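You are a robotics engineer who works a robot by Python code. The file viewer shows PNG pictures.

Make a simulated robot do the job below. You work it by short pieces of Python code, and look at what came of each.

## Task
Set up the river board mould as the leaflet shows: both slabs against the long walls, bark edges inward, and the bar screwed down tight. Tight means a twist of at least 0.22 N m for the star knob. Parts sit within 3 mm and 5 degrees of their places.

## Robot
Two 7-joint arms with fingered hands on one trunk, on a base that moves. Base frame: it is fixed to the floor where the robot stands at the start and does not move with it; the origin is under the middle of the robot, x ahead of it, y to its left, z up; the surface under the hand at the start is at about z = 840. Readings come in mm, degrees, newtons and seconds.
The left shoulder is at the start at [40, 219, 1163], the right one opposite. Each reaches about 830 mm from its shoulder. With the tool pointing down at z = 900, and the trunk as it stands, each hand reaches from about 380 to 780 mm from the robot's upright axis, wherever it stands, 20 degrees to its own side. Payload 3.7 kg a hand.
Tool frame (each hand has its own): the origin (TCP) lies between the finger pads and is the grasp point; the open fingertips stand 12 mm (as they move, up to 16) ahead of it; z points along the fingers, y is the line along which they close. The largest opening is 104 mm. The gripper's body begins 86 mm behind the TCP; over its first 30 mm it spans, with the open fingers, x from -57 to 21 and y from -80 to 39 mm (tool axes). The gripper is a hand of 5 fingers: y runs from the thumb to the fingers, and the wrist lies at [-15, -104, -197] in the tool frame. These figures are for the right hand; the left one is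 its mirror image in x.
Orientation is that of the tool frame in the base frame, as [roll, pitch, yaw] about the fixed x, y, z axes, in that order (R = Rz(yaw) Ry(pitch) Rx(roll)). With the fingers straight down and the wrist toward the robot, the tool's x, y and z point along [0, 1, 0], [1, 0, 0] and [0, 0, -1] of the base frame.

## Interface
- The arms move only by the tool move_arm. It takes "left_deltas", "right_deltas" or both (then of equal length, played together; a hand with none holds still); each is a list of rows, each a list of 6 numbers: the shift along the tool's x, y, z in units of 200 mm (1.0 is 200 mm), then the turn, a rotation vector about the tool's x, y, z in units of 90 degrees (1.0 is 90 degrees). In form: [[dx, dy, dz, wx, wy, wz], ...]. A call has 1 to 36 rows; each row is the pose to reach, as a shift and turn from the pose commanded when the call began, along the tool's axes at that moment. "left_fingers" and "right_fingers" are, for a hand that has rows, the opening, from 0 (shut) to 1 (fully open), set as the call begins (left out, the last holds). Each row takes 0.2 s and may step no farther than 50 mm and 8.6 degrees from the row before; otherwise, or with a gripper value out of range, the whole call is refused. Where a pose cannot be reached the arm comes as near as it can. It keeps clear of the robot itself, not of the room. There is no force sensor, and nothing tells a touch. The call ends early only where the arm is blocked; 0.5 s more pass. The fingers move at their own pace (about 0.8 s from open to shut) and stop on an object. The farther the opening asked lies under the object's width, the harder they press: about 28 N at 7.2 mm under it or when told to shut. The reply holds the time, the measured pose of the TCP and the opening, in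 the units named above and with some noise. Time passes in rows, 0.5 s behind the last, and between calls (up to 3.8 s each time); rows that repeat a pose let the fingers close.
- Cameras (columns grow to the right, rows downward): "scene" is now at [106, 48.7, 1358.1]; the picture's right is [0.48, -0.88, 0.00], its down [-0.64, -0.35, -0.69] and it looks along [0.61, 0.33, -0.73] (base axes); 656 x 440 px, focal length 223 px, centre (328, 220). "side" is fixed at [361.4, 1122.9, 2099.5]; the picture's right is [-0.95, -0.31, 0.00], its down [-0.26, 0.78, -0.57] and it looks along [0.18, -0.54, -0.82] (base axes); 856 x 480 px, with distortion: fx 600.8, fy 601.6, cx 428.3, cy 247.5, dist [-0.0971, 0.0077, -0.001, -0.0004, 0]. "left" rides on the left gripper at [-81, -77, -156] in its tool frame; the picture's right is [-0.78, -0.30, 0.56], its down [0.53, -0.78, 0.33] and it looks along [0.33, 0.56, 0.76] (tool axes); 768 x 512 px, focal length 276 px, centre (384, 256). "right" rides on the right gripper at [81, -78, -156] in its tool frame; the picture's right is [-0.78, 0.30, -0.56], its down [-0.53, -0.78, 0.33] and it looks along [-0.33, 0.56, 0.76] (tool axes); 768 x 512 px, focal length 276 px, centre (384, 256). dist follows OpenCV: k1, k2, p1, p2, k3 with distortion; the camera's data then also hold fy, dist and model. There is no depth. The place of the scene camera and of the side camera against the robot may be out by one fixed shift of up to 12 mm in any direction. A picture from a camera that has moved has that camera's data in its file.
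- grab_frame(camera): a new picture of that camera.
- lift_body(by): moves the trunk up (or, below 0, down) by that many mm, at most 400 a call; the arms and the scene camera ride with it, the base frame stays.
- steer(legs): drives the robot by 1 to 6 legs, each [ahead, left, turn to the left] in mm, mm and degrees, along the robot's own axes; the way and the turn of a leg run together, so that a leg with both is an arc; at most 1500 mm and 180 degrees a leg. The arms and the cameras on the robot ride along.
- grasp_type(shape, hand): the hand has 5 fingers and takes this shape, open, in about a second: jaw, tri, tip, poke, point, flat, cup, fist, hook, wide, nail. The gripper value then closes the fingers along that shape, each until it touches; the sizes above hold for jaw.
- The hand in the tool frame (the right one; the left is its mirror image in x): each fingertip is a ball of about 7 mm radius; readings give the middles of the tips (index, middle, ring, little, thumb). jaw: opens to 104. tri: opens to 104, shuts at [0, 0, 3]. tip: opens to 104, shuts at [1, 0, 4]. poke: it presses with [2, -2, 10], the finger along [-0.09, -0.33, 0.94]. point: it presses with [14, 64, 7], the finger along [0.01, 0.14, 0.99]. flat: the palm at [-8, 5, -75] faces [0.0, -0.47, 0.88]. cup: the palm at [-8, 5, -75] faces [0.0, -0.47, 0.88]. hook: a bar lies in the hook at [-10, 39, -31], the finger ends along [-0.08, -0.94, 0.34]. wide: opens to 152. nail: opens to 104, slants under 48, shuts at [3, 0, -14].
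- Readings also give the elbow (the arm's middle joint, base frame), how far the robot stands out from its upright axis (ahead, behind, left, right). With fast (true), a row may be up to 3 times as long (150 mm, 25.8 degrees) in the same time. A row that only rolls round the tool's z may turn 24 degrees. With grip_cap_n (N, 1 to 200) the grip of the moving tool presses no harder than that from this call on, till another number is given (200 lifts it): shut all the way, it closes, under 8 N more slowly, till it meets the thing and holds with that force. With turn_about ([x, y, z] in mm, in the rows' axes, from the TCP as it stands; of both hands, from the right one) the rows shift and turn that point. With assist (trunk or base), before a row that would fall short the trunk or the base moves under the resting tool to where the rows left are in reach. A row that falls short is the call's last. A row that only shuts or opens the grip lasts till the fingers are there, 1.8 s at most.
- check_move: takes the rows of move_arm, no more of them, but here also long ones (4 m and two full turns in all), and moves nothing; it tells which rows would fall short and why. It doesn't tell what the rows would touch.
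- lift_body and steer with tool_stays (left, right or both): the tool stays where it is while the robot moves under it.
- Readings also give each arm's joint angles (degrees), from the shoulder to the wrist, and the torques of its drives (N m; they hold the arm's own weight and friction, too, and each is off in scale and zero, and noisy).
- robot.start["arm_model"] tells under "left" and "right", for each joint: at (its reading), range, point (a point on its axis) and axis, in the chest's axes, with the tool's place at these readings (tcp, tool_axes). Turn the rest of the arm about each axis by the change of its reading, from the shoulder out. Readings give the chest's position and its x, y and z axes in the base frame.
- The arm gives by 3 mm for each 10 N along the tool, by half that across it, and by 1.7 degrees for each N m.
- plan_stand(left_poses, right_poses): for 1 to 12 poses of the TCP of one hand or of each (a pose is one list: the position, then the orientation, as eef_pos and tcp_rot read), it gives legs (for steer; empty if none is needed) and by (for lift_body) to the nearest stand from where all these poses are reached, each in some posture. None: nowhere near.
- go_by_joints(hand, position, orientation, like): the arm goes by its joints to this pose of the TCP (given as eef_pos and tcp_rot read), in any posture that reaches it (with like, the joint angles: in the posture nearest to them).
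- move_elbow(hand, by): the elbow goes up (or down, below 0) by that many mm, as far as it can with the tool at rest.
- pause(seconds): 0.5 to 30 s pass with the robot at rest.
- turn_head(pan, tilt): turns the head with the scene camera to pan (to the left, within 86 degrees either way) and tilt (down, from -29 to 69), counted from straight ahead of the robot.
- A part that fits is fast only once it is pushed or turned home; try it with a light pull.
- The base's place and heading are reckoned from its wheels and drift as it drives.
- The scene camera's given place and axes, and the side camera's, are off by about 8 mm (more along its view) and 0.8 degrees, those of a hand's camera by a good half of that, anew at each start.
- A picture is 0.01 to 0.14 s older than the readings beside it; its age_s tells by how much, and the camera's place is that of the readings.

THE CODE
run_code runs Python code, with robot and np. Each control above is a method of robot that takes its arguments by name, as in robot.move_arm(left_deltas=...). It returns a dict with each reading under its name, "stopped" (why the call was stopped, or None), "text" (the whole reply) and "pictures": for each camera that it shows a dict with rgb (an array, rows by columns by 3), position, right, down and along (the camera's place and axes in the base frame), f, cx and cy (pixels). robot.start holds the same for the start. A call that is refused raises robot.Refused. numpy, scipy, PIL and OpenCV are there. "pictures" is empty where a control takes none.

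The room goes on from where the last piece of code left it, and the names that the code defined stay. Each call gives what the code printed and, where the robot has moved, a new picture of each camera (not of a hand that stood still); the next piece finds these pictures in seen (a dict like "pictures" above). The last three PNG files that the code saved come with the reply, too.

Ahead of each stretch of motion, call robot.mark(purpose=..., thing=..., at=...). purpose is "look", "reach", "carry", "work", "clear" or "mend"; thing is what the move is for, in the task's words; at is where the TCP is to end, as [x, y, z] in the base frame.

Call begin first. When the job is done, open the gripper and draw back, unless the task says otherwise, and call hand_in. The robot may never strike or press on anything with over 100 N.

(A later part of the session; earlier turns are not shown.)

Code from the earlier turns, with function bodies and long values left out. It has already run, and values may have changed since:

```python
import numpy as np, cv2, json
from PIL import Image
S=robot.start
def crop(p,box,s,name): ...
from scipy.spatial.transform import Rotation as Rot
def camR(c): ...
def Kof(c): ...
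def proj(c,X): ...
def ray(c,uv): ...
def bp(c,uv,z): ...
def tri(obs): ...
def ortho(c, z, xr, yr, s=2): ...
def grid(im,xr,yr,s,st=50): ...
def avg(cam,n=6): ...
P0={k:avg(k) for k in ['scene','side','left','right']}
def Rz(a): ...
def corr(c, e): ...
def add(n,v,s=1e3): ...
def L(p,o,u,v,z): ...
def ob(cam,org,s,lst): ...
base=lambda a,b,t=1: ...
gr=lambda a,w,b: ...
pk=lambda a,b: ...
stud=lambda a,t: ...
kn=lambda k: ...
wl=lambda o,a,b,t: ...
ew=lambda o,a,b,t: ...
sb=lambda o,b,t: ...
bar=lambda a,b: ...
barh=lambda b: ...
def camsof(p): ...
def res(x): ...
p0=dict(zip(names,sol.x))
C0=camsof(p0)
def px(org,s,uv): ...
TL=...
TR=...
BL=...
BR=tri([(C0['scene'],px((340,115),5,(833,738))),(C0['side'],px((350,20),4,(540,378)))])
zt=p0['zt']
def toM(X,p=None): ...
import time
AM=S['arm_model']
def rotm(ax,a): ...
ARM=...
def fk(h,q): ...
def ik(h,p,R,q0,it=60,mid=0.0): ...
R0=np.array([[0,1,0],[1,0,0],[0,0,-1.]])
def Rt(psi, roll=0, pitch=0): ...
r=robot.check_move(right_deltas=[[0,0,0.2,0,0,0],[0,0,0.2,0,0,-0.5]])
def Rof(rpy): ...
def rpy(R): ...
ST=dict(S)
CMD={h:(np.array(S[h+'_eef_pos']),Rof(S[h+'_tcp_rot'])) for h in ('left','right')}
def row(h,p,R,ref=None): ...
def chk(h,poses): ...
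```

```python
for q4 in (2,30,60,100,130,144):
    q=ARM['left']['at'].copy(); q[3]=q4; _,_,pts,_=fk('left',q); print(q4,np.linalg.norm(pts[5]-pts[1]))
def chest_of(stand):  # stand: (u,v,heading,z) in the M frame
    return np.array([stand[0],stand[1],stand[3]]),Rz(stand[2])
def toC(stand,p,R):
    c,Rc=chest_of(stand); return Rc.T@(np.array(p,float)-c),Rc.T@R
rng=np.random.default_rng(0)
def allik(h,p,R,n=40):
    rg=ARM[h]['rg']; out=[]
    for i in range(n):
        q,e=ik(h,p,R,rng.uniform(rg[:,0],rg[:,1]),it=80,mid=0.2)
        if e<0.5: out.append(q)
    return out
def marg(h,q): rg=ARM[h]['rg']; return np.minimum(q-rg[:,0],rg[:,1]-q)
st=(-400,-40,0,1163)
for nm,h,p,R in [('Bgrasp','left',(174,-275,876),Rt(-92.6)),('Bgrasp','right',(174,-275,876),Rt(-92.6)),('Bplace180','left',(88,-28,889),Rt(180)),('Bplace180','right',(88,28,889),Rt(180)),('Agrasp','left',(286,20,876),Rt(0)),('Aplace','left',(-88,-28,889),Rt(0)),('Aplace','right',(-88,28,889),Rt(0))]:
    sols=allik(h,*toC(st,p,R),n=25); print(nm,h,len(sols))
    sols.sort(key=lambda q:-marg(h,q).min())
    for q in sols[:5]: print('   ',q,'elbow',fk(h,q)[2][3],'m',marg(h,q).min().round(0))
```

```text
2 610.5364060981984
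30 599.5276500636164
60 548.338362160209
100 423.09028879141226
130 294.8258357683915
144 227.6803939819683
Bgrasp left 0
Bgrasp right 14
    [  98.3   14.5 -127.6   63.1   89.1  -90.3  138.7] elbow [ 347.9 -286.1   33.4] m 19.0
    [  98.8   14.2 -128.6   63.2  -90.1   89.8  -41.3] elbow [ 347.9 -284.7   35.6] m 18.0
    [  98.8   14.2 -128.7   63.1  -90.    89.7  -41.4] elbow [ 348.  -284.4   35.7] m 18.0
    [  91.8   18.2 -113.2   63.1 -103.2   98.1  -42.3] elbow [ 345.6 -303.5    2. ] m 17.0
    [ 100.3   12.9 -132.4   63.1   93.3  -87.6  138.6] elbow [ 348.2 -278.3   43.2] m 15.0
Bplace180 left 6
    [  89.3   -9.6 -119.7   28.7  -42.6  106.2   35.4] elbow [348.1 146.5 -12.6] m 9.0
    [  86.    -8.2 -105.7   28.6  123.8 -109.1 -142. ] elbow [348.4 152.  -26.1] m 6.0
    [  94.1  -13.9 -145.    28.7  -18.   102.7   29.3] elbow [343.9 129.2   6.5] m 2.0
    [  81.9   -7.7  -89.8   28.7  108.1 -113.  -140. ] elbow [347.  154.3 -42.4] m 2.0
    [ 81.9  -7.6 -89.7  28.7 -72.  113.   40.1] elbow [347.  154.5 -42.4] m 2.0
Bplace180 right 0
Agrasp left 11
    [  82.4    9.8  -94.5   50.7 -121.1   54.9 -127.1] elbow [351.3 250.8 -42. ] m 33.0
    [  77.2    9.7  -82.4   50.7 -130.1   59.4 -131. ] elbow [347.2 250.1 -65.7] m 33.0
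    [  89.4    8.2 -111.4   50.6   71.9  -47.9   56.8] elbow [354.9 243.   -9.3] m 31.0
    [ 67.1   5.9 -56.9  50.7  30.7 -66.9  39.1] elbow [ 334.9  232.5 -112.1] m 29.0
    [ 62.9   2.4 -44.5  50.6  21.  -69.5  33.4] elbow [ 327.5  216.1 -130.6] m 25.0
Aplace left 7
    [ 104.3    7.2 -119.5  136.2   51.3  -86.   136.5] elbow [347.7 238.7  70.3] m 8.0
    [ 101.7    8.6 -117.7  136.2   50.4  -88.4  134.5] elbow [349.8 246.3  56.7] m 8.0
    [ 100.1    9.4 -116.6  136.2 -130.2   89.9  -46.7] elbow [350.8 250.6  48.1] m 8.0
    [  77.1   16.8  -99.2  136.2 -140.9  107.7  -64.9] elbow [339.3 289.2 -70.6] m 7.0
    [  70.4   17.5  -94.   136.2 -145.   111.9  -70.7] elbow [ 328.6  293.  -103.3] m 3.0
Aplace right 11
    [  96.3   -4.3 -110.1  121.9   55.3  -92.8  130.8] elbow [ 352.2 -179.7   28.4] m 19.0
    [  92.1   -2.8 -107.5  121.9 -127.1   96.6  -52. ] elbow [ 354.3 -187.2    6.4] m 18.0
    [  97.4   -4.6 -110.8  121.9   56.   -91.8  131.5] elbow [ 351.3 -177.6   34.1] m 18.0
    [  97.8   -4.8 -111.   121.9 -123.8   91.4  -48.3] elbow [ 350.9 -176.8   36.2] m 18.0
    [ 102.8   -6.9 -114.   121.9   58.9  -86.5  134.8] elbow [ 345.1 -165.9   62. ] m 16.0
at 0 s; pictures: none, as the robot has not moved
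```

```python
src=r'''
import numpy as np, cv2
from scipy.spatial.transform import Rotation as Rot
from scipy import ndimage as ndi
class Rec(dict):
    def __init__(s,*a): super().__init__(*a); s.used=set()
    def __getitem__(s,k): s.used.add(k); return dict.__getitem__(s,k)
def rv(v):
    v=np.radians(np.array(v,float)); a=np.linalg.norm(v)
    return np.eye(3) if a<1e-12 else rotm(v/a,a)
def six(p,n): return np.array([p[n+str(i)] for i in range(6)])
def boxE(x0,x1,y0,y1,z0,z1,bottom=True):
    E=[]
    for z in ([z0,z1] if bottom else [z1]):
        E+=[((x0,y0,z),(x0,y1,z)),((x1,y0,z),(x1,y1,z)),((x0,y0,z),(x1,y0,z)),((x0,y1,z),(x1,y1,z))]
    E+=[((x,y,z0),(x,y,z1)) for x in (x0,x1) for y in (y0,y1)]
    return E
def shape(kind,p):
    # edges, solids (boxes) in the part's frame; z=0 is its underside
    if kind=='base':
        a,b,h,gi,go,gl,ei,eo,gd=p['bw']/2,p['bl']/2,p['bh'],p['gi'],p['go'],p['gl'],p['ei'],p['eo'],p['gd']
        E=boxE(-a,a,-b,b,0,h)
        for s in (1,-1):
            for z in (h,h-gd):
                E+=[((s*go,-gl,z),(s*go,gl,z)),((s*gi,-ei,z),(s*gi,ei,z)),((-gi,s*ei,z),(gi,s*ei,z)),((-gi,s*eo,z),(gi,s*eo,z))]
                for t in (1,-1): E+=[((s*gi,t*gl,z),(s*go,t*gl,z)),((s*gi,t*eo,z),(s*gi,t*gl,z))]
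        B=[(-a,a,-b,b,0,h-gd),(-gi,gi,-ei,ei,0,h),(go,a,-b,b,0,h),(-a,-go,-b,b,0,h),(-a,a,gl,b,0,h),(-a,a,-b,-gl,0,h),(-gi,gi,eo,b,0,h),(-gi,gi,-b,-eo,0,h)]
        for s in (1,-1): B+=[(s*p['su']-5,s*p['su']+5,-5,5,h,h+p['sh']+1)]
        return E,B
    if kind=='long':  # notches on +x
        t,l,h,ni,no,nd=p['wt']/2,p['wl']/2,p['wh'],p['ni'],p['no'],p['nd']
        pl=[(-t,-l),(-t,l),(t,l),(t,no),(t-nd,no),(t-nd,ni),(t,ni),(t,-ni),(t-nd,-ni),(t-nd,-no),(t,-no),(t,-l)]
        E=[]
        for i in range(12):
            a,b=pl[i],pl[(i+1)%12]; E+=[(a+(0,),b+(0,)),(a+(h,),b+(h,)),(a+(0,),a+(h,))]
        return E,[(-t,t-nd,-l,l,0,h),(-t,t,-ni,ni,0,h),(-t,t,no,l,0,h),(-t,t,-l,-no,0,h)]
    if kind=='end':
        b=(-p['et']/2,p['et']/2,-p['el']/2,p['el']/2,0,p['eh']); return boxE(*b),[b]
    if kind in('O','W'): # straight edge at x=0, wood toward +x
        l,h=p['sl']/2,p['st']; ys=np.linspace(-l,l,13); w=[p[kind+'w%d'%i] for i in range(13)]; d=p[kind+'b']
        E=[((0,-l,z),(0,l,z)) for z in (0,h)]
        for s,i in ((-1,0),(1,12)): E+=[((0,s*l,0),(0,s*l,h)),((0,s*l,h),(w[i],s*l,h)),((0,s*l,0),(w[i]+d,s*l,0))]
        for i in range(12): E+=[((w[i],ys[i],h),(w[i+1],ys[i+1],h)),((w[i]+d,ys[i],0),(w[i+1]+d,ys[i+1],0))]
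        B=[(0,min(w[i],w[i+1])-.3,ys[i]-(i>0),ys[i+1]+(i<11),0,h) for i in range(12)]+[(0,min(w[i],w[i+1])+d*.6,ys[i]-(i>0),ys[i+1]+(i<11),0,h*.3) for i in range(12)]
        return E,B
    if kind=='bar':
        b=(-p['barw']/2,p['barw']/2,-p['barl']/2,p['barl']/2,p['barh']-p['bart'],p['barh']); return boxE(*b),[b]
KIND=dict(M='base',A='long',B='long',E1='end',E2='end',O='O',W='W',BAR='bar')
def standT(p,k):  # odometry frame -> world
    if k==0: return np.eye(3),np.zeros(3)
    R=Rz(p['s%da'%k]); c=STANDC[k]; return R,c-R@c+np.array([p['s%dx'%k],p['s%dy'%k],0])
def handT(p,v,h):
    R,t=standT(p,v['stand']); X,Q=v['hand'][h]; e=six(p,'n%d%s'%(v['snap'],h))
    return R@rv(e[3:])@Q,R@(X+e[:3])+t
def camT(p,v):
    k=v['cam']; c=v['c']; e=six(p,k)
    if k in('left','right'):
        Rh,th=handT(p,v,k); Rc=Rh@MOUNT[k][0]; tc=Rh@MOUNT[k][1]+th
    else:
        Rc=camR(c).T; tc=c['position']
        if k=='scene':
            R,t=standT(p,v['stand']); n=six(p,'n%dscene'%v['snap']); Rc=R@rv(n[3:])@Rc; tc=R@(tc+n[:3])+t
    d=dict(c); d['position']=tc+Rc@e[:3]; d['right'],d['down'],d['along']=(Rc@rv(e[3:])).T
    return d
def pj(c,X):
    Y=(X-c['position'])@np.array([c['right'],c['down'],c['along']]).T; z=np.maximum(Y[:,2],1)
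    x=Y[:,0]/z; y=Y[:,1]/z
    if c.get('dist') is not None:
        k1,k2,p1,p2,k3=c['dist']; r2=x*x+y*y; g=1+k1*r2+k2*r2**2
        x,y=x*g+2*p1*x*y+p2*(r2+2*x*x), y*g+p1*(r2+2*y*y)+2*p2*x*y
    return np.stack([x*c['f']+c['cx'],y*c.get('fy',c['f'])+c['cy']],1)
def objT(p,v,o):
    s=v['state'][o]
    if s[0]=='table': n=s[1]; return Rz(p[n+'a']),np.array([p[n+'x'],p[n+'y'],p['zt']])
    if s[0]=='held':
        Rh,th=handT(p,v,s[1]); R,t=NOM[s[2]]; e=six(p,s[2]); return Rh@R@rv(e[3:]),th+Rh@(t+R@e[:3])
    if s[0]=='in':
        Rh,th=objT(p,v,'M'); R,t=NOM[s[1]]; e=six(p,s[1]); return Rh@R@rv(e[3:]),th+Rh@(t+R@e[:3])
def capsules(r):
    out=[]; ca=np.array(r['chest axes']).T; cp=np.array(r['chest position'])
    for h,m in (('left',-1),('right',1)):
        _,_,pts,_=fk(h,r[h+'_joint angles']); pts=pts@ca.T+cp
        out+=[(pts[1],pts[3],70),(pts[3],pts[5],58)]
        X=np.array(r[h+'_eef_pos']);Q=Rof(r[h+'_tcp_rot']); T=lambda a:X+Q@(np.array(a,float)*[m,1,1])
        tips=np.array(r[h+'_fingertips'])*[m,1,1]
        out+=[(T((-15,-104,-197)),T((-15,-80,-165)),50),(T((-15,-80,-165)),T((-15,-45,-118)),42),(T((0,-45,-115)),T((5,18,-68)),24),(T((-35,-45,-115)),T((-40,10,-68)),24),(T((-15,-45,-115)),T((-15,15,-68)),28)]
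        for i,x in enumerate((8,-11,-28,-44)):
            k=np.array([x,22,-64.]); t=tips[i]; mid=(k+t)/2+[0,7+(60-t[1])*.12,0]; out+=[(T(k),T(mid),15),(T(mid),T(t),12)]
        t=tips[4]; k=np.array([3,-35,-92.]); mid=(k+t)/2+[0,-4,0]; out+=[(T(k),T(mid),19),(T(mid),T(t),13)]
        out+=[(T((88,-90,-172)),T((90,-92,-175)),32 ),(T((88,-90,-175)),T((10,-80,-160)),14)]
    return out
def capocc(C,X,caps):
    D=X-C; Ln=np.linalg.norm(D,axis=1); D=D/Ln[:,None]; occ=np.zeros(len(X),bool)
    for a,b,r in caps:
        n=max(2,int(np.linalg.norm(b-a)/r*2.5)+1); S_=a+np.linspace(0,1,n)[:,None]*(b-a)-C
        S_=S_[np.linalg.norm(S_,axis=1)>r+12]
        if not len(S_): continue
        t=np.clip(D@S_.T,0,Ln[:,None]); d2=(S_**2).sum(1)[None]-2*t*(D@S_.T)+t*t; occ|=(d2<r*r).any(1)
    return occ
def boxocc(C,X,R,t,B,sh=0.08):
    c=(C-t)@R; D=(X-t)@R-c; D[np.abs(D)<1e-9]=1e-9; occ=np.zeros(len(X),bool)
    for b in B:
        lo=np.array(b[0::2])+sh; hi=np.array(b[1::2])-sh; t0=(lo-c)/D; t1=(hi-c)/D
        tn=np.minimum(t0,t1).max(1); tf=np.maximum(t0,t1).min(1); occ|=(tn<tf)&(tn<1)&(tf>0)
    return occ
def visible(p,v,step=2.):
    c=camT(p,v); C=c['position']; H,W=v['c']['rgb'].shape[:2]; rows=[]; sol=[]
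    for o in v['state']:
        R,t=objT(p,v,o); E,B=shape(KIND[o],p); E=np.array(E,float)@R.T+t; sol.append((R,t,B))
        for i,(a,b) in enumerate(E):
            dep=max(60,min(np.linalg.norm(a-C),np.linalg.norm(b-C),np.linalg.norm((a+b)/2-C))); n=int(np.linalg.norm(b-a)*c['f']/dep/step)+1
            s=(np.arange(n)+.5)/n; rows.append((np.full(n,o,object),np.full(n,i),s,a+s[:,None]*(b-a),np.tile((b-a)/np.linalg.norm(b-a),(n,1))))
    O,I,Sv,X,T=[np.concatenate(z) for z in zip(*rows)]
    uv=pj(c,X); ok=((X-C)@c['along']>30)&(uv[:,0]>8)&(uv[:,0]<W-8)&(uv[:,1]>8)&(uv[:,1]<H-8)
    O,I,Sv,X,T,uv=[z[ok] for z in (O,I,Sv,X,T,uv)]
    occ=np.zeros(len(X),bool)
    for R,t,B in sol+[LEAF]: occ|=boxocc(C,X,R,t,B)
    R,t=standT(p,v['stand']); occ|=capocc(C,X,[(R@a+t,R@b+t,r) for a,b,r in v['caps']])
    for m in v.get('mask',[]): occ|=(uv[:,0]>m[0])&(uv[:,0]<m[2])&(uv[:,1]>m[1])&(uv[:,1]<m[3])
    O,I,Sv,X,T,uv=[z[~occ] for z in (O,I,Sv,X,T,uv)]
    d=pj(c,X+T*.5)-uv; d/=np.linalg.norm(d,axis=1,keepdims=True)+1e-12
    return O,I,Sv,uv,np.c_[-d[:,1],d[:,0]]
from scipy.spatial import cKDTree
def measure(p,v,w=3,iso=2.6,thr=9):
    O,I,Sv,uv,N=visible(p,v)
    keep=np.ones(len(uv),bool)
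    if len(uv):
        pr_=cKDTree(uv).query_pairs(iso+.3,output_type='ndarray')
        if len(pr_):
            a,b=pr_.T; df=((O[a]!=O[b])|(I[a]!=I[b]))&((np.abs(((uv[a]-uv[b])*N[a]).sum(1))>.5)|(np.abs((N[a]*N[b]).sum(1))<.9)); keep[a[df]]=False; keep[b[df]]=False
    O,I,Sv,uv,N=[z[keep] for z in (O,I,Sv,uv,N)]
    if 'G' not in v:
        im=v['c']['rgb'].astype(np.float32); v['G']=(cv2.GaussianBlur(im,(0,0),.6))
    ts=np.arange(-w-1.5,w+1.51,.25); Tn=np.c_[N[:,1],-N[:,0]]; prof=0
    for o_ in (-1,0,1):
        Pp=(uv[:,None]+N[:,None]*ts[None,:,None]+o_*Tn[:,None]-.5)
        prof=prof+np.stack([ndi.map_coordinates(v['G'][...,k],[Pp[...,1],Pp[...,0]],order=1,mode='nearest') for k in range(3)],-1)/3
    g=np.linalg.norm(prof[:,4:]-prof[:,:-4],axis=2); tg=ts[2:-2]
    g=ndi.gaussian_filter1d(g,1.2,axis=1,mode='nearest')
    pk=np.zeros_like(g,bool); pk[:,1:-1]=(g[:,1:-1]>=g[:,:-2])&(g[:,1:-1]>g[:,2:])
    sc=np.where(pk&(np.abs(tg)<=w),np.sqrt(g)*np.exp(-.5*(tg/(w*.75))**2),0); j=np.clip(sc.argmax(1),1,len(tg)-2); ii=np.arange(len(j))
    g0,g1,g2=g[ii,j-1],g[ii,j],g[ii,j+1]; off=tg[j]+.25*np.clip(.5*(g0-g2)/(g0-2*g1+g2-1e-9),-1,1)
    ok=(sc[ii,j]>0)&(g1>thr)
    wt=np.clip(g1/35,.25,1)
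    key=np.array([hash((a,b)) for a,b in zip(O,I)]); 
    for k in np.unique(key): m=key==k; wt[m]*=min(1,np.sqrt(12/m.sum()))
    v['m']=dict(O=O[ok],I=I[ok],S=Sv[ok],uv=(uv+N*off[:,None])[ok],N=N[ok],w=wt[ok])
    v['m']['idx']={o:np.where(v['m']['O']==o)[0] for o in set(v['m']['O'])}
def vres(p,v):
    m=v['m']; c=camT(p,v); X=np.zeros((len(m['S']),3))
    for o,ix in m['idx'].items():
        R,t=objT(p,v,o); E=np.array(shape(KIND[o],p)[0],float)[m['I'][ix]]; X[ix]=(E[:,0]+m['S'][ix,None]*(E[:,1]-E[:,0]))@R.T+t
    r=((pj(c,X)-m['uv'])*m['N']).sum(1)
    if v.get('pts'): r=np.r_[r,np.concatenate([pj(c,np.array([f(p,v)]))[0]-uv for uv,f,s in v['pts']])]
    return r
def vw(v): return np.r_[v['m']['w']/.45,[1/s for uv,f,s in v.get('pts',[]) for _ in (0,1)]]
def normal_eq(v,cs):
    p=Rec(PV); r=vres(p,v); ks=[k for k in p.used if PS[k]>0]; J=np.zeros((len(r),len(ks))); q=dict(PV)
    for j,k in enumerate(ks): q[k]+=.01; J[:,j]=(vres(q,v)-r)/.01; q[k]=PV[k]
    w=vw(v)/np.sqrt(1+(r/cs)**2)
    J*=w[:,None]; v['lin']=(ks,J.T@J,J.T@(r*w),np.array([PV[k] for k in ks])); v['r']=r
def solve(act,ws=(3,2,1.5),its=2,iso=2.6):
    global COV,CI
    for w in ws:
        for v in act: measure(PV,v,w,iso)
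        for it in range(its):
            for v in act: normal_eq(v,max(.35,w*.25))
            ks=[k for k in PV if PS[k]>0]; ix={k:i for i,k in enumerate(ks)}
            H=np.diag([1/PS[k]**2 for k in ks]); g=np.array([(PV[k]-PM[k])/PS[k]**2 for k in ks])
            for v in VIEWS:
                if 'lin' not in v or v.get('off'): continue
                kk,Hv,gv,x0=v['lin']; ii=np.array([ix[k] for k in kk],int); H[np.ix_(ii,ii)]+=Hv; g[ii]+=gv+Hv@(np.array([PV[k] for k in kk])-x0)
            d=np.linalg.solve(H,-g)
            for k,dd in zip(ks,d): PV[k]+=dd
    COV=np.linalg.inv(H); CI=ix
    for v in act:
        r=vres(PV,v); print('  view',v['id'],v['cam'],len(r),'med|r| %.2f'%(np.median(np.abs(r)) if len(r) else 0),{o:'%d:%.2f'%(len(ix_),np.median(np.abs(r[ix_]))) for o,ix_ in sorted(v['m']['idx'].items())})
def show(*ks):
    out=[]
    for k in ks:
        for n in ([k] if k in PV else [k+str(i) for i in range(6)]): out.append('%s=%.2f(%.2f)'%(n,PV[n],np.sqrt(COV[CI[n],CI[n]]) if n in CI else 0))
    print(' '.join(out))
def sdof(f):
    p=Rec(PV); y=np.array(f(p)); ks=[k for k in p.used if k in CI]; q=dict(PV); J=[]
    for k in ks: q[k]+=.01; J.append((np.array(f(q))-y)/.01); q[k]=PV[k]
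    J=np.array(J); ii=[CI[k] for k in ks]; return y,np.sqrt(np.diag(J.T@COV[np.ix_(ii,ii)]@J))
def overlay(v,name,box=None,s=2,meas=True,model=True):
    im=v['c']['rgb']; box=box or (0,0,im.shape[1],im.shape[0])
    a=np.array(Image.fromarray(im).crop(box).resize((int((box[2]-box[0])*s),int((box[3]-box[1])*s)),Image.BICUBIC))
    if model:
        uv=visible(PV,v,max(.7,5/s))[3]
        for x,y in (uv-box[:2])*s: cv2.circle(a,(int(x),int(y)),0 if s<2.5 else 1,(0,255,255),-1)
    if meas and 'm' in v:
        for x,y in (v['m']['uv']-box[:2])*s: cv2.circle(a,(int(x),int(y)),0 if s<2.5 else 1,(255,0,255),-1)
    Image.fromarray(a).save(name)
def par(n,v,s): PV[n]=float(v); PM[n]=float(v); PS[n]=s
def par6(n,st,sr):
    st=np.ones(3)*st; sr=np.ones(3)*sr
    for i in range(6): par(n+str(i),0,float(np.r_[st,sr][i]))
def snap(pics,r,cams=None):
    global NSNAP
    NSNAP+=1; out=[]
    for h in ('left','right'): par6('n%d%s'%(NSNAP,h),.35,.08)
    par6('n%dscene'%NSNAP,.4,.1)
    caps=capsules(r)
    for k in cams or pics:
        v=dict(id=len(VIEWS),cam=k,c=pics[k],snap=NSNAP,stand=STAND,hand={h:(np.array(r[h+'_eef_pos']),Rof(r[h+'_tcp_rot'])) for h in('left','right')},state=dict(STATE),caps=caps,rd={a:b for a,b in r.items() if a not in('pictures','text')})
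        VIEWS.append(v); out.append(v)
    return out
'''
open('lib.py','w').write(src); exec(src)
PV={};PM={};PS={};VIEWS=[];NSNAP=0;STAND=0;STANDC={};NOM={}
MOUNT={}
for h in('left','right'):
    Q=Rof(S[h+'_tcp_rot']); c=P0[h]; MOUNT[h]=(Q.T@camR(c).T,Q.T@(c['position']-np.array(S[h+'_eef_pos']))); print(h,np.round(MOUNT[h][0].T*1000),MOUNT[h][1])
for uv in [(702.3,140),(669.3,211.7),(782,162)]:
    v_=ray(C0['side'],uv)[0]; print('chest',C0['side']['position']+v_*(140-C0['side']['position'][1])/v_[1])
# slab outlines seen from above
for o,cam,n in (('W','right','a'),('O','side','b')):
    c=C0[cam]; us=np.arange(80,-80,-.25); vs=np.arange(160,-160,-.25); V,U=np.meshgrid(vs,us)
    X=np.stack([U.ravel(),V.ravel(),np.full(U.size,30.)],1)@Rz(p0[o+'a']).T+[p0[o+'x'],p0[o+'y'],zt]
    uv=proj(c,X).astype(np.float32)-.5
    im=cv2.remap(c['rgb'],uv[:,0].reshape(U.shape),uv[:,1].reshape(U.shape),cv2.INTER_CUBIC)
    Image.fromarray(grid(im,(-80,80),(-160,160),4,25)).save(n+'.png')
```

```text
left [[-776. -296.  557.]
 [ 535. -776.  334.]
 [ 333.  558.  760.]] [ -80.2  -77.4 -156.2]
right [[-776.  293. -558.]
 [-533. -778.  333.]
 [-337.  555.  760.]] [  81.3  -76.9 -155.7]
chest [ 106.   140.  1239.1]
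chest [  98.9  140.  1004.1]
chest [ -59.5  140.  1232.3]
at 0 s; pictures: a.png, b.png
```

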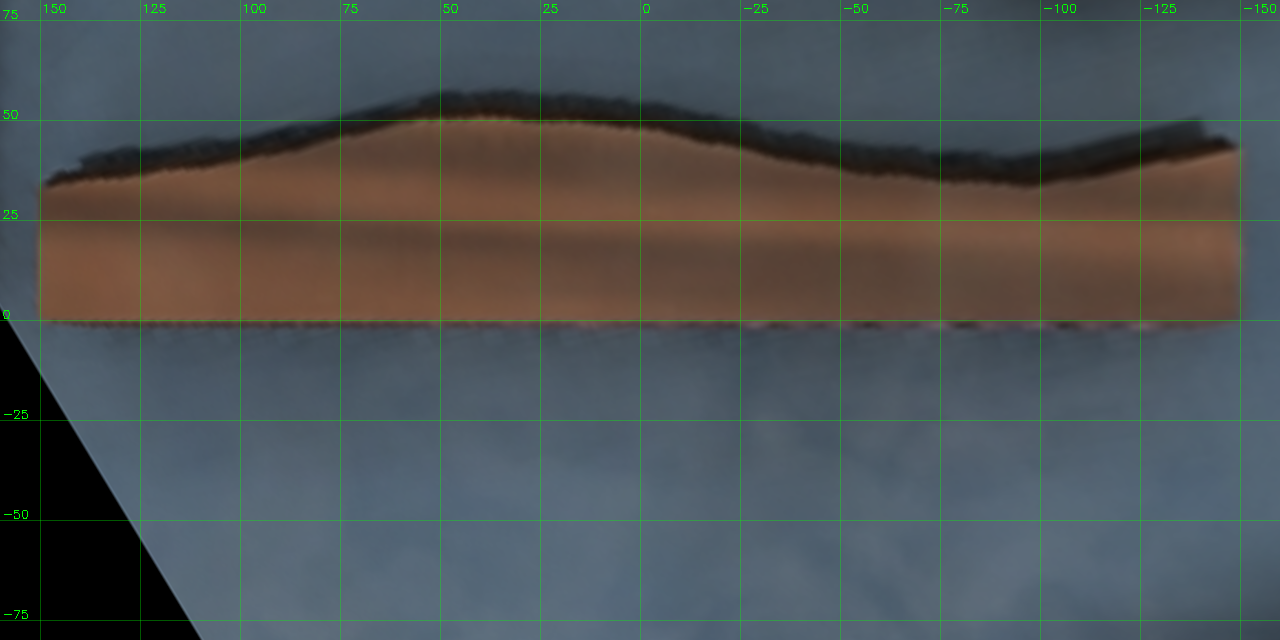

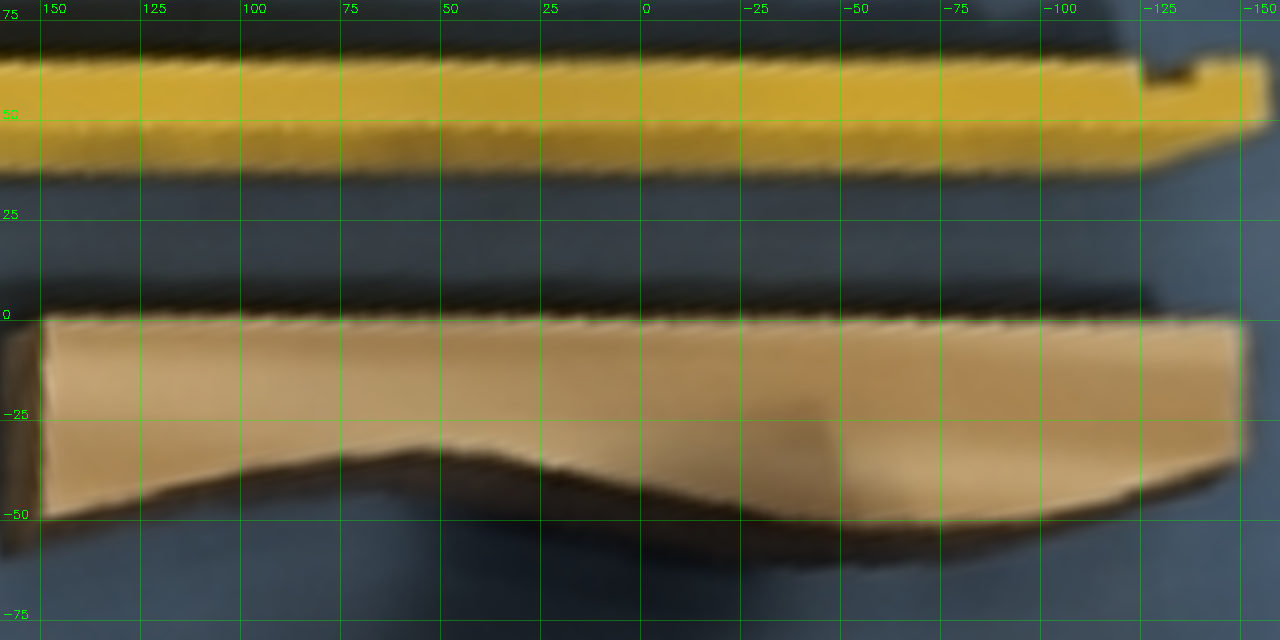

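```python
Mm=np.array([[-0.776,-0.2945,0.5575],[0.534,-0.777,0.3335],[0.335,0.5565,0.760]]); u_,s_,vt_=np.linalg.svd(Mm); Mm=u_@vt_
MOUNT['left']=(Mm.T,np.array([-80.8,-77.4,-156.0]))
Mr=Mm*np.array([-1,1,1]); Mr[0]*=-1
MOUNT['right']=(Mr.T,np.array([80.8,-77.4,-156.0]))
PV={};PM={};PS={};VIEWS=[];NSNAP=0
par('zt',840,5); PV['zt']=p0['zt']
for o in ['M','A','B','E1','E2','O','W','BAR']:
    for a in 'xya': par(o+a,p0[o+a],30)
par('Ba',p0['Ba']-180,30); par('Oa',p0['Oa']+180,30)
for n in 'bw bl bh gi go gl ei wl wt wh el et eh sl st barl barw barh su sh kh K1x K1y K2x K2y'.split(): par(n,p0[n],5)
par('eo',162.5,3);par('gd',5.5,2);par('ni',150,3);par('no',163,3);par('nd',5.5,2);par('bart',12,5)
for i,w in enumerate([43,38,34,35,38,43,48,50,50,45,40,36,33]): par('Ww%d'%i,w,3)
for i,w in enumerate([50,44,38,34,32,36,41,46,50,51,49,43,35]): par('Ow%d'%i,w,3)
par('Wb',5,3);par('Ob',5,3)
for k in ['scene','side','left','right']:
    par6(k,*((9,.7) if k in('scene','side') else (3,.35)))
    for i in range(6): PV[k+str(i)]=p0[k+str(i)]
# leaflet as a tilted box for occlusion
e1=(TR[0]-TL[0]); e1/=np.linalg.norm(e1); e2=(TL[0]-BL[0]); e2-=e1*(e1@e2); hL=np.linalg.norm(e2); e2/=hL
LEAF=(np.array([e1,e2,np.cross(e1,e2)]).T,BL[0],[(-5,426,-3,hL+5,-4,4)])
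STATE={o:('table',o) for o in KIND}
V0=snap(P0,S)
vv={v['cam']:v for v in V0}
def Fstud(a,t): return lambda p,v:objT(p,v,'M')[1]+objT(p,v,'M')[0]@np.array([a*p['su'],0,p['bh']+t*p['sh']])
def Fkn(k): return lambda p,v:np.array([p[k+'x'],p[k+'y'],p['zt']+p['kh']])
def Fhole(b): return lambda p,v:objT(p,v,'BAR')[1]+objT(p,v,'BAR')[0]@np.array([0,b*p['su'],p['barh']])
vv['scene']['pts']=[(px((140,125),6,a),f,.8) for a,f in [((369,516),Fstud(-1,1)),((654,248),Fstud(1,1)),((610,822),Fkn('K1')),((1146,221),Fkn('K2'))]]
vv['left']['pts']=[(px((290,120),3,a),f,.7) for a,f in [((460,958),Fstud(-1,1)),((522,927),Fstud(-1,0)),((255,551),Fstud(1,1)),((868,916),Fkn('K1')),((380,176),Fkn('K2'))]]+[(px((480,0),4,(171,373)),Fhole(1),.6)]
vv['right']['pts']=[(px((0,0),3,(637,206)),Fkn('K2'),.6)]
vv['side']['pts']=[(px((260,200),4,a),f,.6) for a,f in [((1097,605),Fstud(-1,1)),((1197,464),Fkn('K1')),((340,254),Fkn('K2'))]]+[(px((350,20),4,(194,411)),Fhole(-1),.5),(px((350,20),4,(136,645)),Fhole(1),.5)]
t=time.time(); solve(V0,ws=(2,1.5,1.5)); print(time.time()-t)
DIMS='zt bw bl bh gi go gl ei eo gd su sh wl wt wh ni no nd el et eh sl st barl barw barh bart kh Wb Ob'.split()
show(*DIMS); show('left','right');show('scene','side'); show(*[o+a for o in KIND for a in 'xya'])
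overlay(vv['left'],'a.png',(290,60,768,512),3); overlay(vv['right'],'b.png',(0,0,400,420),3); overlay(vv['side'],'c.png',(280,100,600,480),3.5)
```

```text
view 0 scene 884 med|r| 0.12 {'A': '20:0.10', 'B': '150:0.16', 'E2': '102:0.08', 'M': '311:0.09', 'O': '112:0.12', 'W': '181:0.17'}
  view 1 side 1768 med|r| 0.10 {'A': '240:0.08', 'B': '210:0.10', 'BAR': '50:0.04', 'E1': '122:0.13', 'E2': '72:0.10', 'M': '814:0.10', 'O': '188:0.11', 'W': '62:0.13'}
  view 2 left 1664 med|r| 0.12 {'A': '105:0.15', 'B': '298:0.12', 'BAR': '12:0.04', 'E2': '136:0.08', 'M': '783:0.13', 'O': '172:0.12', 'W': '146:0.12'}
  view 3 right 1123 med|r| 0.09 {'A': '86:0.10', 'B': '319:0.05', 'E2': '169:0.07', 'M': '293:0.11', 'O': '108:0.09', 'W': '146:0.18'}
4.97026252746582
zt=838.63(2.54) bw=257.00(0.95) bl=401.27(1.46) bh=21.22(0.36) gi=80.16(0.31) go=96.17(0.36) gl=180.40(0.69) ei=150.17(0.56) eo=162.54(0.60) gd=6.01(0.36) su=112.05(0.70) sh=82.99(1.27) wl=360.51(1.35) wt=16.38(0.13) wh=55.32(0.36) ni=150.78(0.92) no=162.97(0.76) nd=6.06(0.44) el=171.77(0.76) et=12.28(0.16) eh=54.93(0.53) sl=299.19(1.12) st=32.92(0.34) barl=257.51(1.61) barw=32.98(1.12) barh=32.73(1.24) bart=14.22(2.43) kh=19.30(1.19) Wb=5.10(0.13) Ob=7.08(0.28)
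left0=1.74(1.89) left1=3.66(1.84) left2=-2.33(1.86) left3=0.03(0.14) left4=0.07(0.13) left5=0.07(0.17) right0=0.99(1.96) right1=-3.34(1.89) right2=1.34(1.92) right3=0.17(0.15) right4=0.21(0.14) right5=0.17(0.17)
scene0=2.40(2.49) scene1=-7.24(2.26) scene2=5.33(2.33) scene3=-0.40(0.13) scene4=-0.50(0.19) scene5=-0.18(0.18) side0=-7.04(3.87) side1=-3.74(3.33) side2=1.13(4.43) side3=-0.15(0.11) side4=-0.00(0.14) side5=0.02(0.17)
Mx=433.36(1.98) My=569.44(1.99) Ma=9.48(0.20) Ax=711.78(2.40) Ay=636.36(2.38) Aa=9.85(0.21) Bx=650.44(2.04) By=327.69(1.98) Ba=-83.09(0.20) E1x=750.51(2.68) E1y=743.25(2.70) E1a=13.69(0.28) E2x=497.33(2.01) E2y=94.93(2.03) E2a=6.72(0.22) Ox=668.10(2.27) Oy=590.19(2.23) Oa=189.64(0.24) Wx=365.06(1.88) Wy=175.51(1.89) Wa=9.47(0.24) BARx=831.78(2.74) BARy=46.22(2.72) BARa=9.92(0.33)
at 0 s; pictures: a.png, b.png, c.png
```

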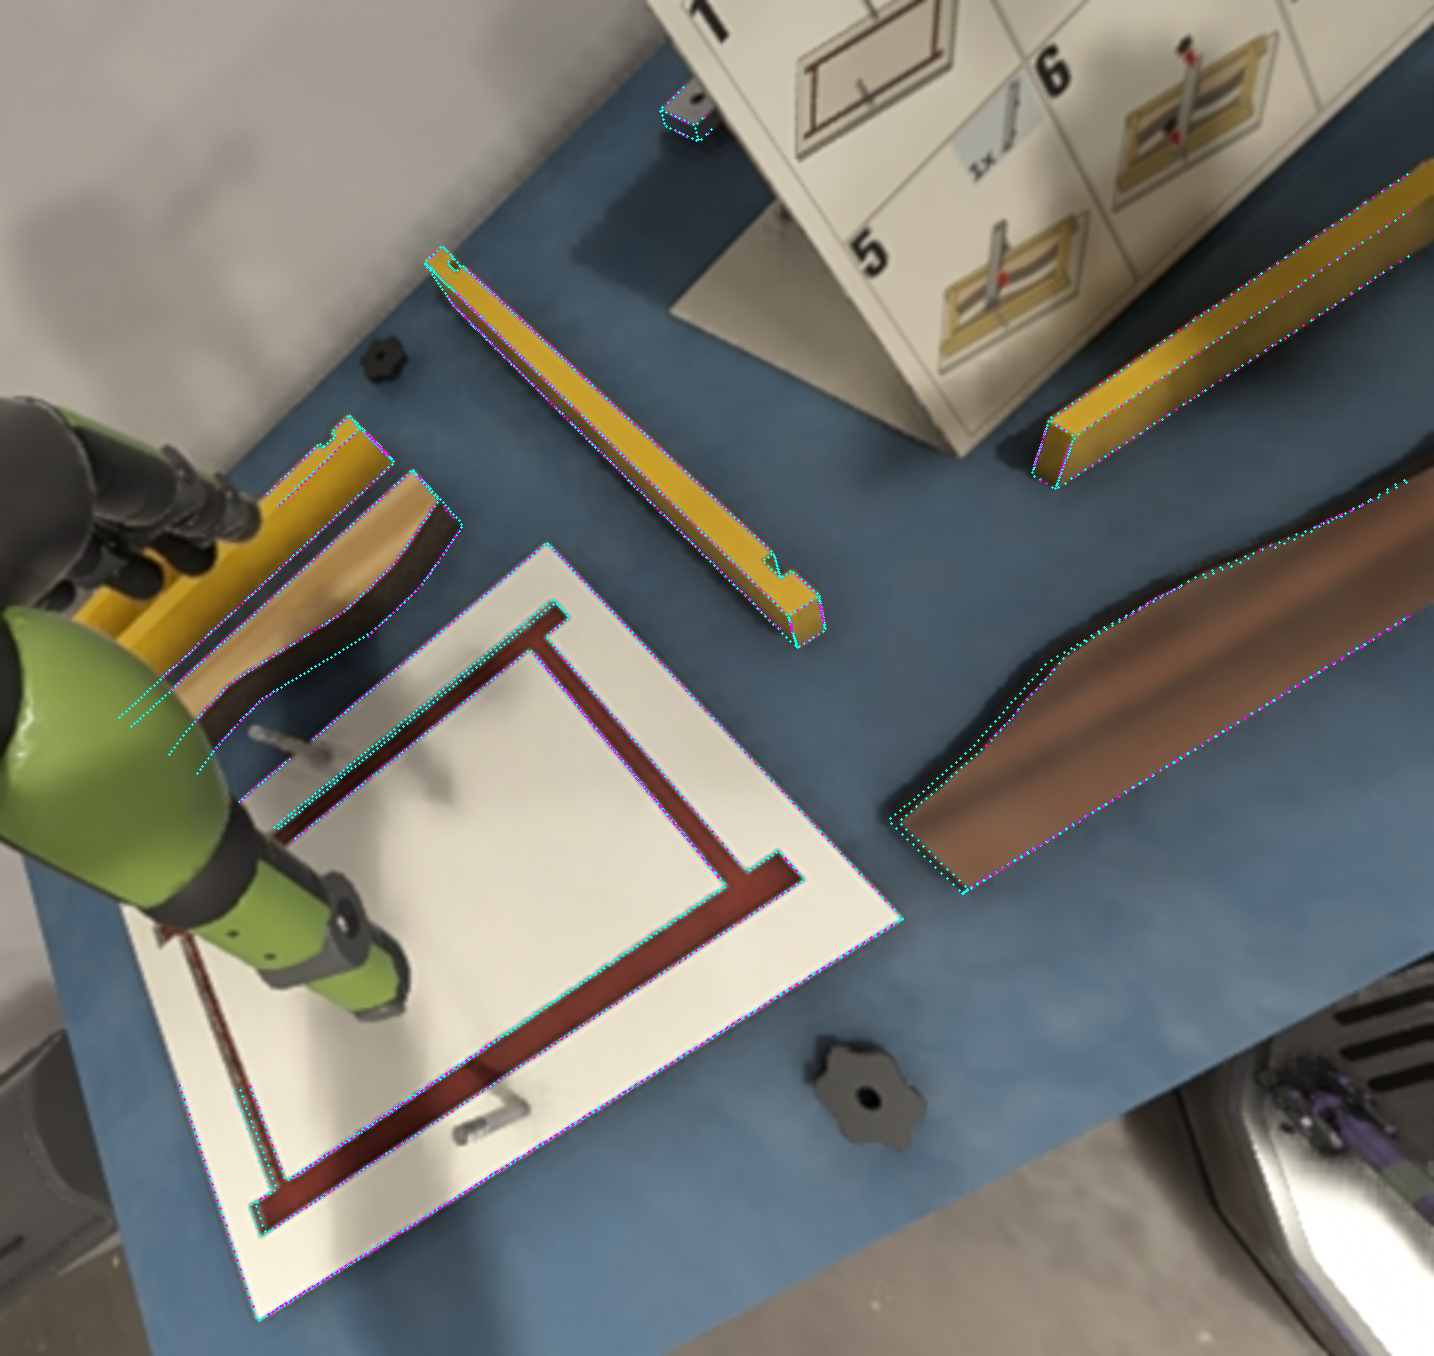

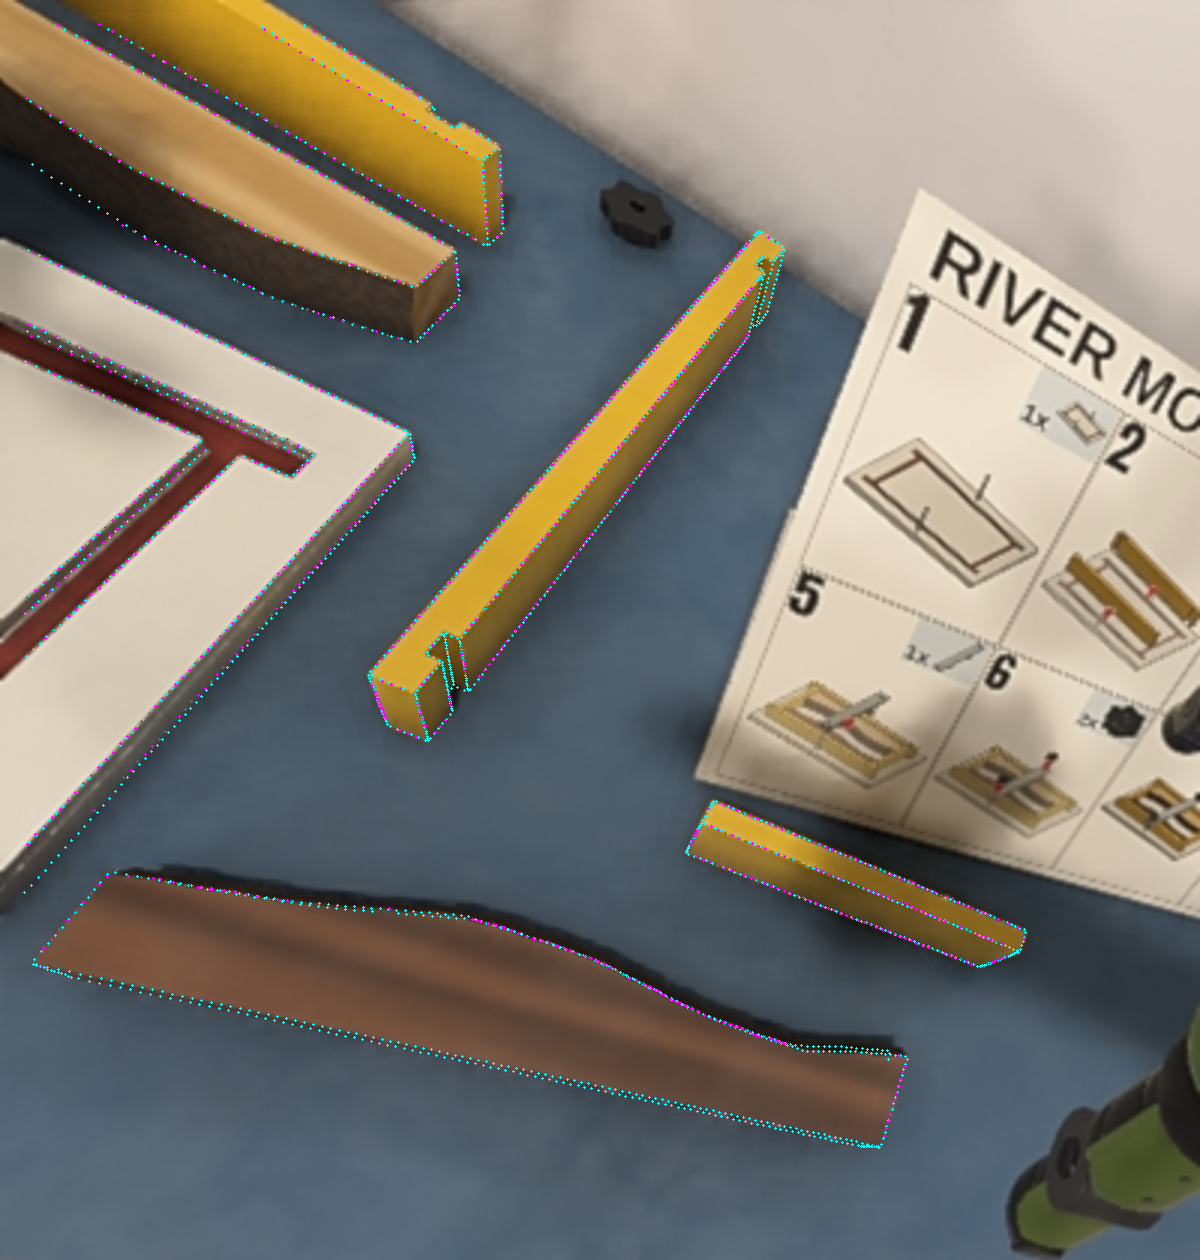

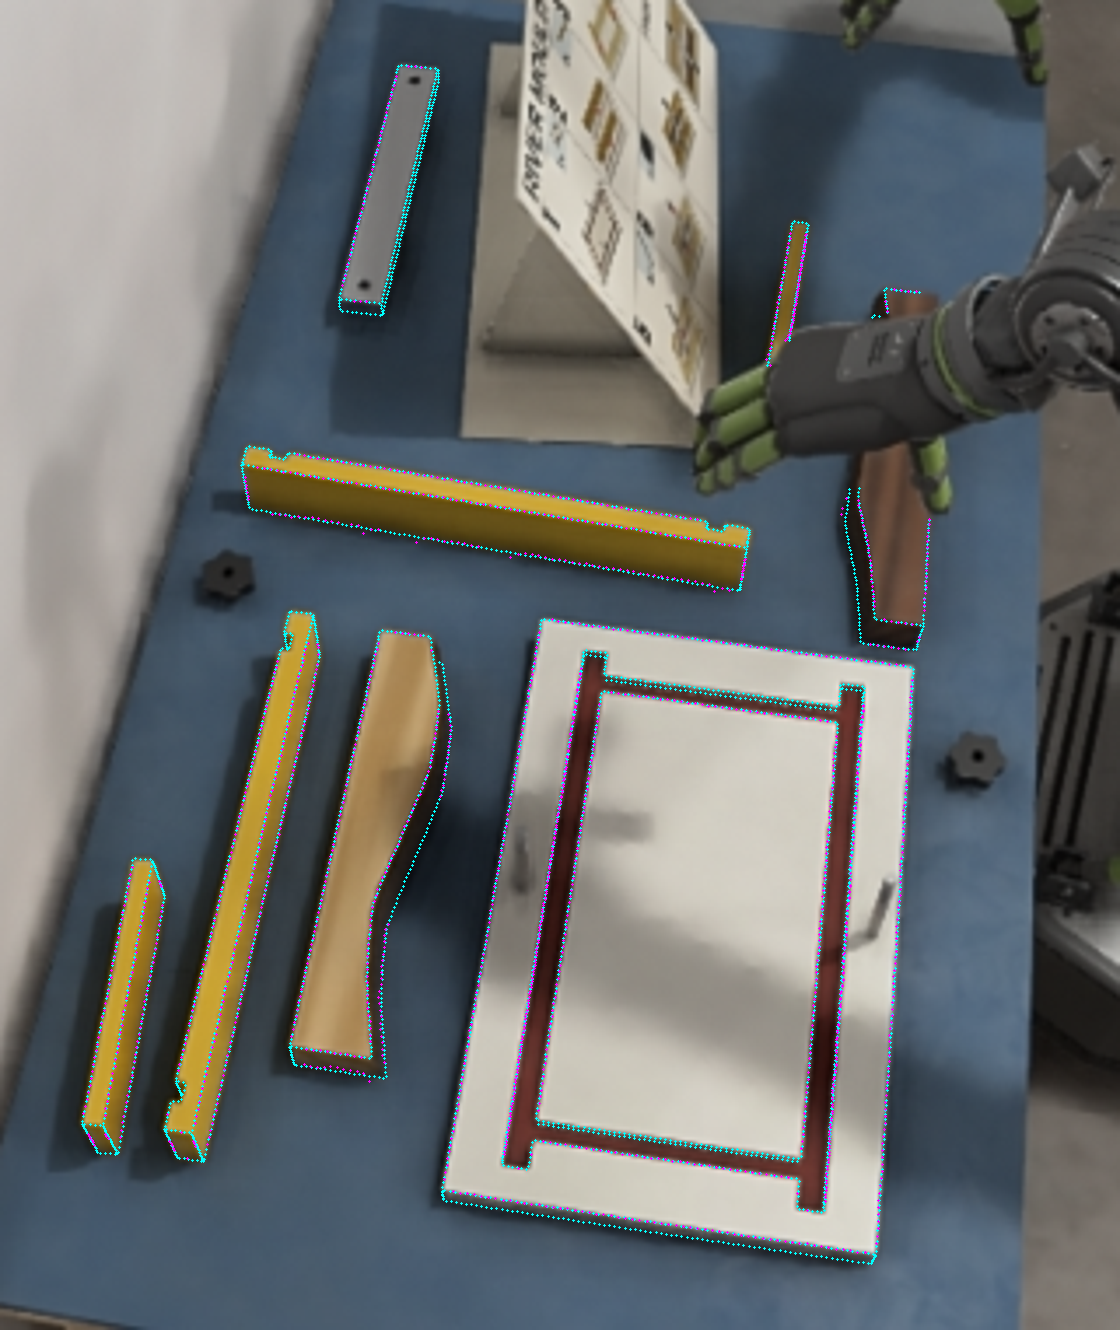

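```python
src=open('lib.py').read()
src=src.replace("k=np.array([3,-35,-92.]); mid=(k+t)/2+[0,-4,0]; out+=[(T(k),T(mid),19),(T(mid),T(t),13)]","k=np.array([4,-28,-88.]); mid=(k+t)/2+[0,-4,0]; out+=[(T(k),T(mid),22),(T(mid),T(t),13)]")
src=src.replace("v['m']=dict(O=O[ok],","lum=prof@np.array([.3,.5,.2]); l1=lum[ii,np.minimum(j+6,len(ts)-1)]; l0=lum[ii,np.maximum(j-2,0)]; sg=(l1-l0)/(l1+l0+1)*2\n    v['m']=dict(sg=sg[ok],O=O[ok],")
src=src.replace("r=((pj(c,X)-m['uv'])*m['N']).sum(1)","r=((pj(c,X)-m['uv'])*m['N']).sum(1)-m['sg']*p['eb'+v['cam']]")
open('lib.py','w').write(src); exec(src)
for k in P0: par('eb'+k,0,.3)
for v in V0: v['caps']=capsules(S)
solve(V0,ws=(1.5,1.5)); show(*DIMS); show(*['eb'+k for k in P0])
keys=[('right','Bg',(174,-275,876),Rt(-92.6)),('right','Bp',(-88,30,890),Rt(0)),('right','Bpu',(-88,30,990),Rt(0)),('left','Ag',(286,-10,876),Rt(0)),('left','Ap',(88,30,890),Rt(180)),('left','Apu',(88,30,990),Rt(180)),
('left','E1g',(343,119,876),Rt(4)),('left','E1p',(0,156,950),Rt(-90)),('right','E2g',(-15,-479,876),Rt(-3)),('right','E2u',(-15,-479,940),Rt(-3)),('right','E2p',(0,-156,950),Rt(90)),('right','Wg',(-105,-378,856),Rt(0)),('right','Wu',(-105,-378,960),Rt(0)),('right','Wp',(-30,0,880),Rt(0)),('left','Og',(210,-19,856),Rt(0)),('left','Op',(30,0,950),Rt(0))]
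def wd(st,h,p,R):
    pc,Rc=toC(st,p,R); w=pc+Rc@np.array([15 if h=='left' else -15,-104.4,-197.2]); return np.linalg.norm(w-ARM[h]['pt'][1])
print([k[1] for k in keys])
for st in [(-400,-40,0,1163),(-400,-40,-8,1163),(-410,-40,-8,1163),(-410,-40,-8,1200),(-420,-20,-10,1200),(-420,-20,-15,1200),(-410,0,-12,1230),(-410,-60,-10,1230)]:
    print(st,np.array([wd(st,h,p,R) for h,n,p,R in keys]).round(0))
    sols=allik('left',*toC(st,(88,30,890),Rt(180)),n=30); sols.sort(key=lambda q:-marg('left',q).min()); print('     ',sols[0] if sols else None)
```

```text
view 0 scene 886 med|r| 0.10 {'A': '23:0.07', 'B': '149:0.11', 'E2': '102:0.10', 'M': '312:0.07', 'O': '111:0.09', 'W': '181:0.16'}
  view 1 side 1767 med|r| 0.08 {'A': '240:0.08', 'B': '209:0.10', 'BAR': '49:0.04', 'E1': '122:0.11', 'E2': '72:0.10', 'M': '812:0.08', 'O': '190:0.08', 'W': '63:0.13'}
  view 2 left 1562 med|r| 0.06 {'A': '104:0.09', 'B': '296:0.05', 'BAR': '12:0.03', 'E2': '135:0.07', 'M': '697:0.06', 'O': '163:0.06', 'W': '143:0.12'}
  view 3 right 1107 med|r| 0.07 {'A': '87:0.09', 'B': '317:0.04', 'E2': '168:0.07', 'M': '289:0.09', 'O': '108:0.08', 'W': '136:0.16'}
zt=837.98(2.54) bw=256.60(0.95) bl=401.13(1.46) bh=21.23(0.36) gi=79.76(0.32) go=96.71(0.39) gl=181.05(0.70) ei=149.91(0.56) eo=162.97(0.61) gd=6.72(0.37) su=112.16(0.70) sh=83.22(1.27) wl=360.78(1.35) wt=15.93(0.17) wh=55.37(0.36) ni=150.48(0.91) no=163.43(0.90) nd=6.08(0.34) el=171.43(0.78) et=11.81(0.19) eh=54.91(0.54) sl=299.28(1.12) st=33.44(0.36) barl=257.08(1.70) barw=31.96(1.14) barh=32.71(1.24) bart=14.51(2.52) kh=19.44(1.19) Wb=5.06(0.13) Ob=7.70(0.33)
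ebscene=0.23(0.07) ebside=0.16(0.06) ebleft=0.42(0.08) ebright=0.35(0.10)
['Bg', 'Bp', 'Bpu', 'Ag', 'Ap', 'Apu', 'E1g', 'E1p', 'E2g', 'E2u', 'E2p', 'Wg', 'Wu', 'Wp', 'Og', 'Op']
(-400, -40, 0, 1163) [541. 333. 325. 577. 582. 577. 608. 386. 343. 332. 377. 229. 201. 346. 513. 330.]
      [  95.7   -0.5 -130.    43.1  -34.4   99.8   32.4]
(-400, -40, -8, 1163) [572. 353. 345. 547. 552. 547. 578. 359. 364. 354. 408. 249. 224. 370. 483. 300.]
      [  97.1   15.3 -123.6   58.5  -41.    95.3   40.4]
(-410, -40, -8, 1163) [582. 358. 351. 556. 561. 556. 588. 369. 371. 361. 418. 257. 232. 377. 492. 309.]
      [  95.7   14.1 -122.3   54.2  -42.    97.5   39. ]
(-410, -40, -8, 1200) [588. 368. 351. 563. 568. 556. 595. 372. 382. 366. 421. 275. 236. 387. 502. 313.]
      [  90.6   13.3 -120.6   51.2  134.4  -96.  -142.2]
(-420, -20, -10, 1200) [603. 364. 346. 571. 575. 564. 599. 371. 407. 392. 439. 297. 261. 387. 511. 325.]
      [  83.5   14.5 -103.2   47.2  -59.6  102.6   42.1]
(-420, -20, -15, 1200) [622. 376. 359. 553. 556. 545. 581. 356. 422. 408. 459. 311. 278. 402. 492. 306.]
      [  91.8   21.  -121.4   56.5  -44.6   93.2   40.9]
(-410, 0, -12, 1230) [606. 359. 333. 569. 571. 555. 592. 357. 428. 409. 443. 321. 278. 385. 512. 327.]
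      [  87.6   12.5 -121.9   49.2  135.9  -92.3 -140.7]
(-410, -60, -10, 1230) [607. 398. 374. 558. 562. 545. 594. 377. 388. 367. 434. 289. 240. 416. 498. 303.]
      [  87.9   18.6 -120.5   53.9  -48.3   93.1   36.7]
at 0 s; pictures: none, as the robot has not moved
```

```python
def virt(st,p,R):  # M-frame pose at a stand -> pose in the present base frame with the same place against the robot
    pc,Rc=toC(st,p,R); x,y,hd=ST['robot x, y, heading']; Rh=Rz(hd); o=np.array([x,y,st[3]])
    return o+Rh@pc,Rh@Rc
def vchk(st,**paths):
    kw={h+'_deltas':[row(h,*virt(st,p,R)) for p,R in ps] for h,ps in paths.items()}
    n=max(len(v) for v in kw.values())
    for k in kw: kw[k]+= [kw[k][-1]]*(n-len(kw[k]))
    t=robot.check_move(**kw)['text']; return '\n'.join(l for l in t.split('\n') if 'fingertips' not in l)
st=(-405,-40,-8,1163)
RB=[((80,-150,1060),Rt(-50)),((142,-275,960),Rt(-92.6)),((142,-275,868),Rt(-92.6)),((142,-270,940),Rt(-92.6)),((100,-170,1000),Rt(-75)),((0,-80,1000),Rt(-30)),((-88,-32,990),Rt(0)),((-88,-32,883),Rt(0))]
print(vchk(st,right=RB))
for off in (32,-32):
    LA=[((200,150,1050),Rt(0)),((286,20+off,950),Rt(0)),((286,20+off,868),Rt(0)),((286,20+off,950),Rt(0)),((220,30,1000),Rt(-20)),((150,20,1000),Rt(-70)),((110,10,1000),Rt(-120)),((88,-off,1000),Rt(-160)),((88,-off,990),Rt(-180)),((88,-off,883),Rt(-180))]
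    print(off,vchk(st,left=LA,right=[((-20,-330,1000),Rt(0))]))
```

```text
every row is in reach
32 left hand would fall short: row 2, 3, 4, 5, 7, 8, 9, 10 (row 2: joint 1, 2 at its end (1 is at the shoulder); short by 56.0 mm and 0.0 degrees; another posture of the arm reaches the last pose; with assist the robot looks for a place from which the rows are in reach)
-32 left hand would fall short: row 2, 3, 4, 5, 7, 8, 9, 10 (row 2: joint 1, 2 at its end (1 is at the shoulder); short by 102.0 mm and 0.0 degrees; another posture of the arm reaches the last pose; with assist the robot looks for a place from which the rows are in reach)
at 0 s; pictures: scene, side
```

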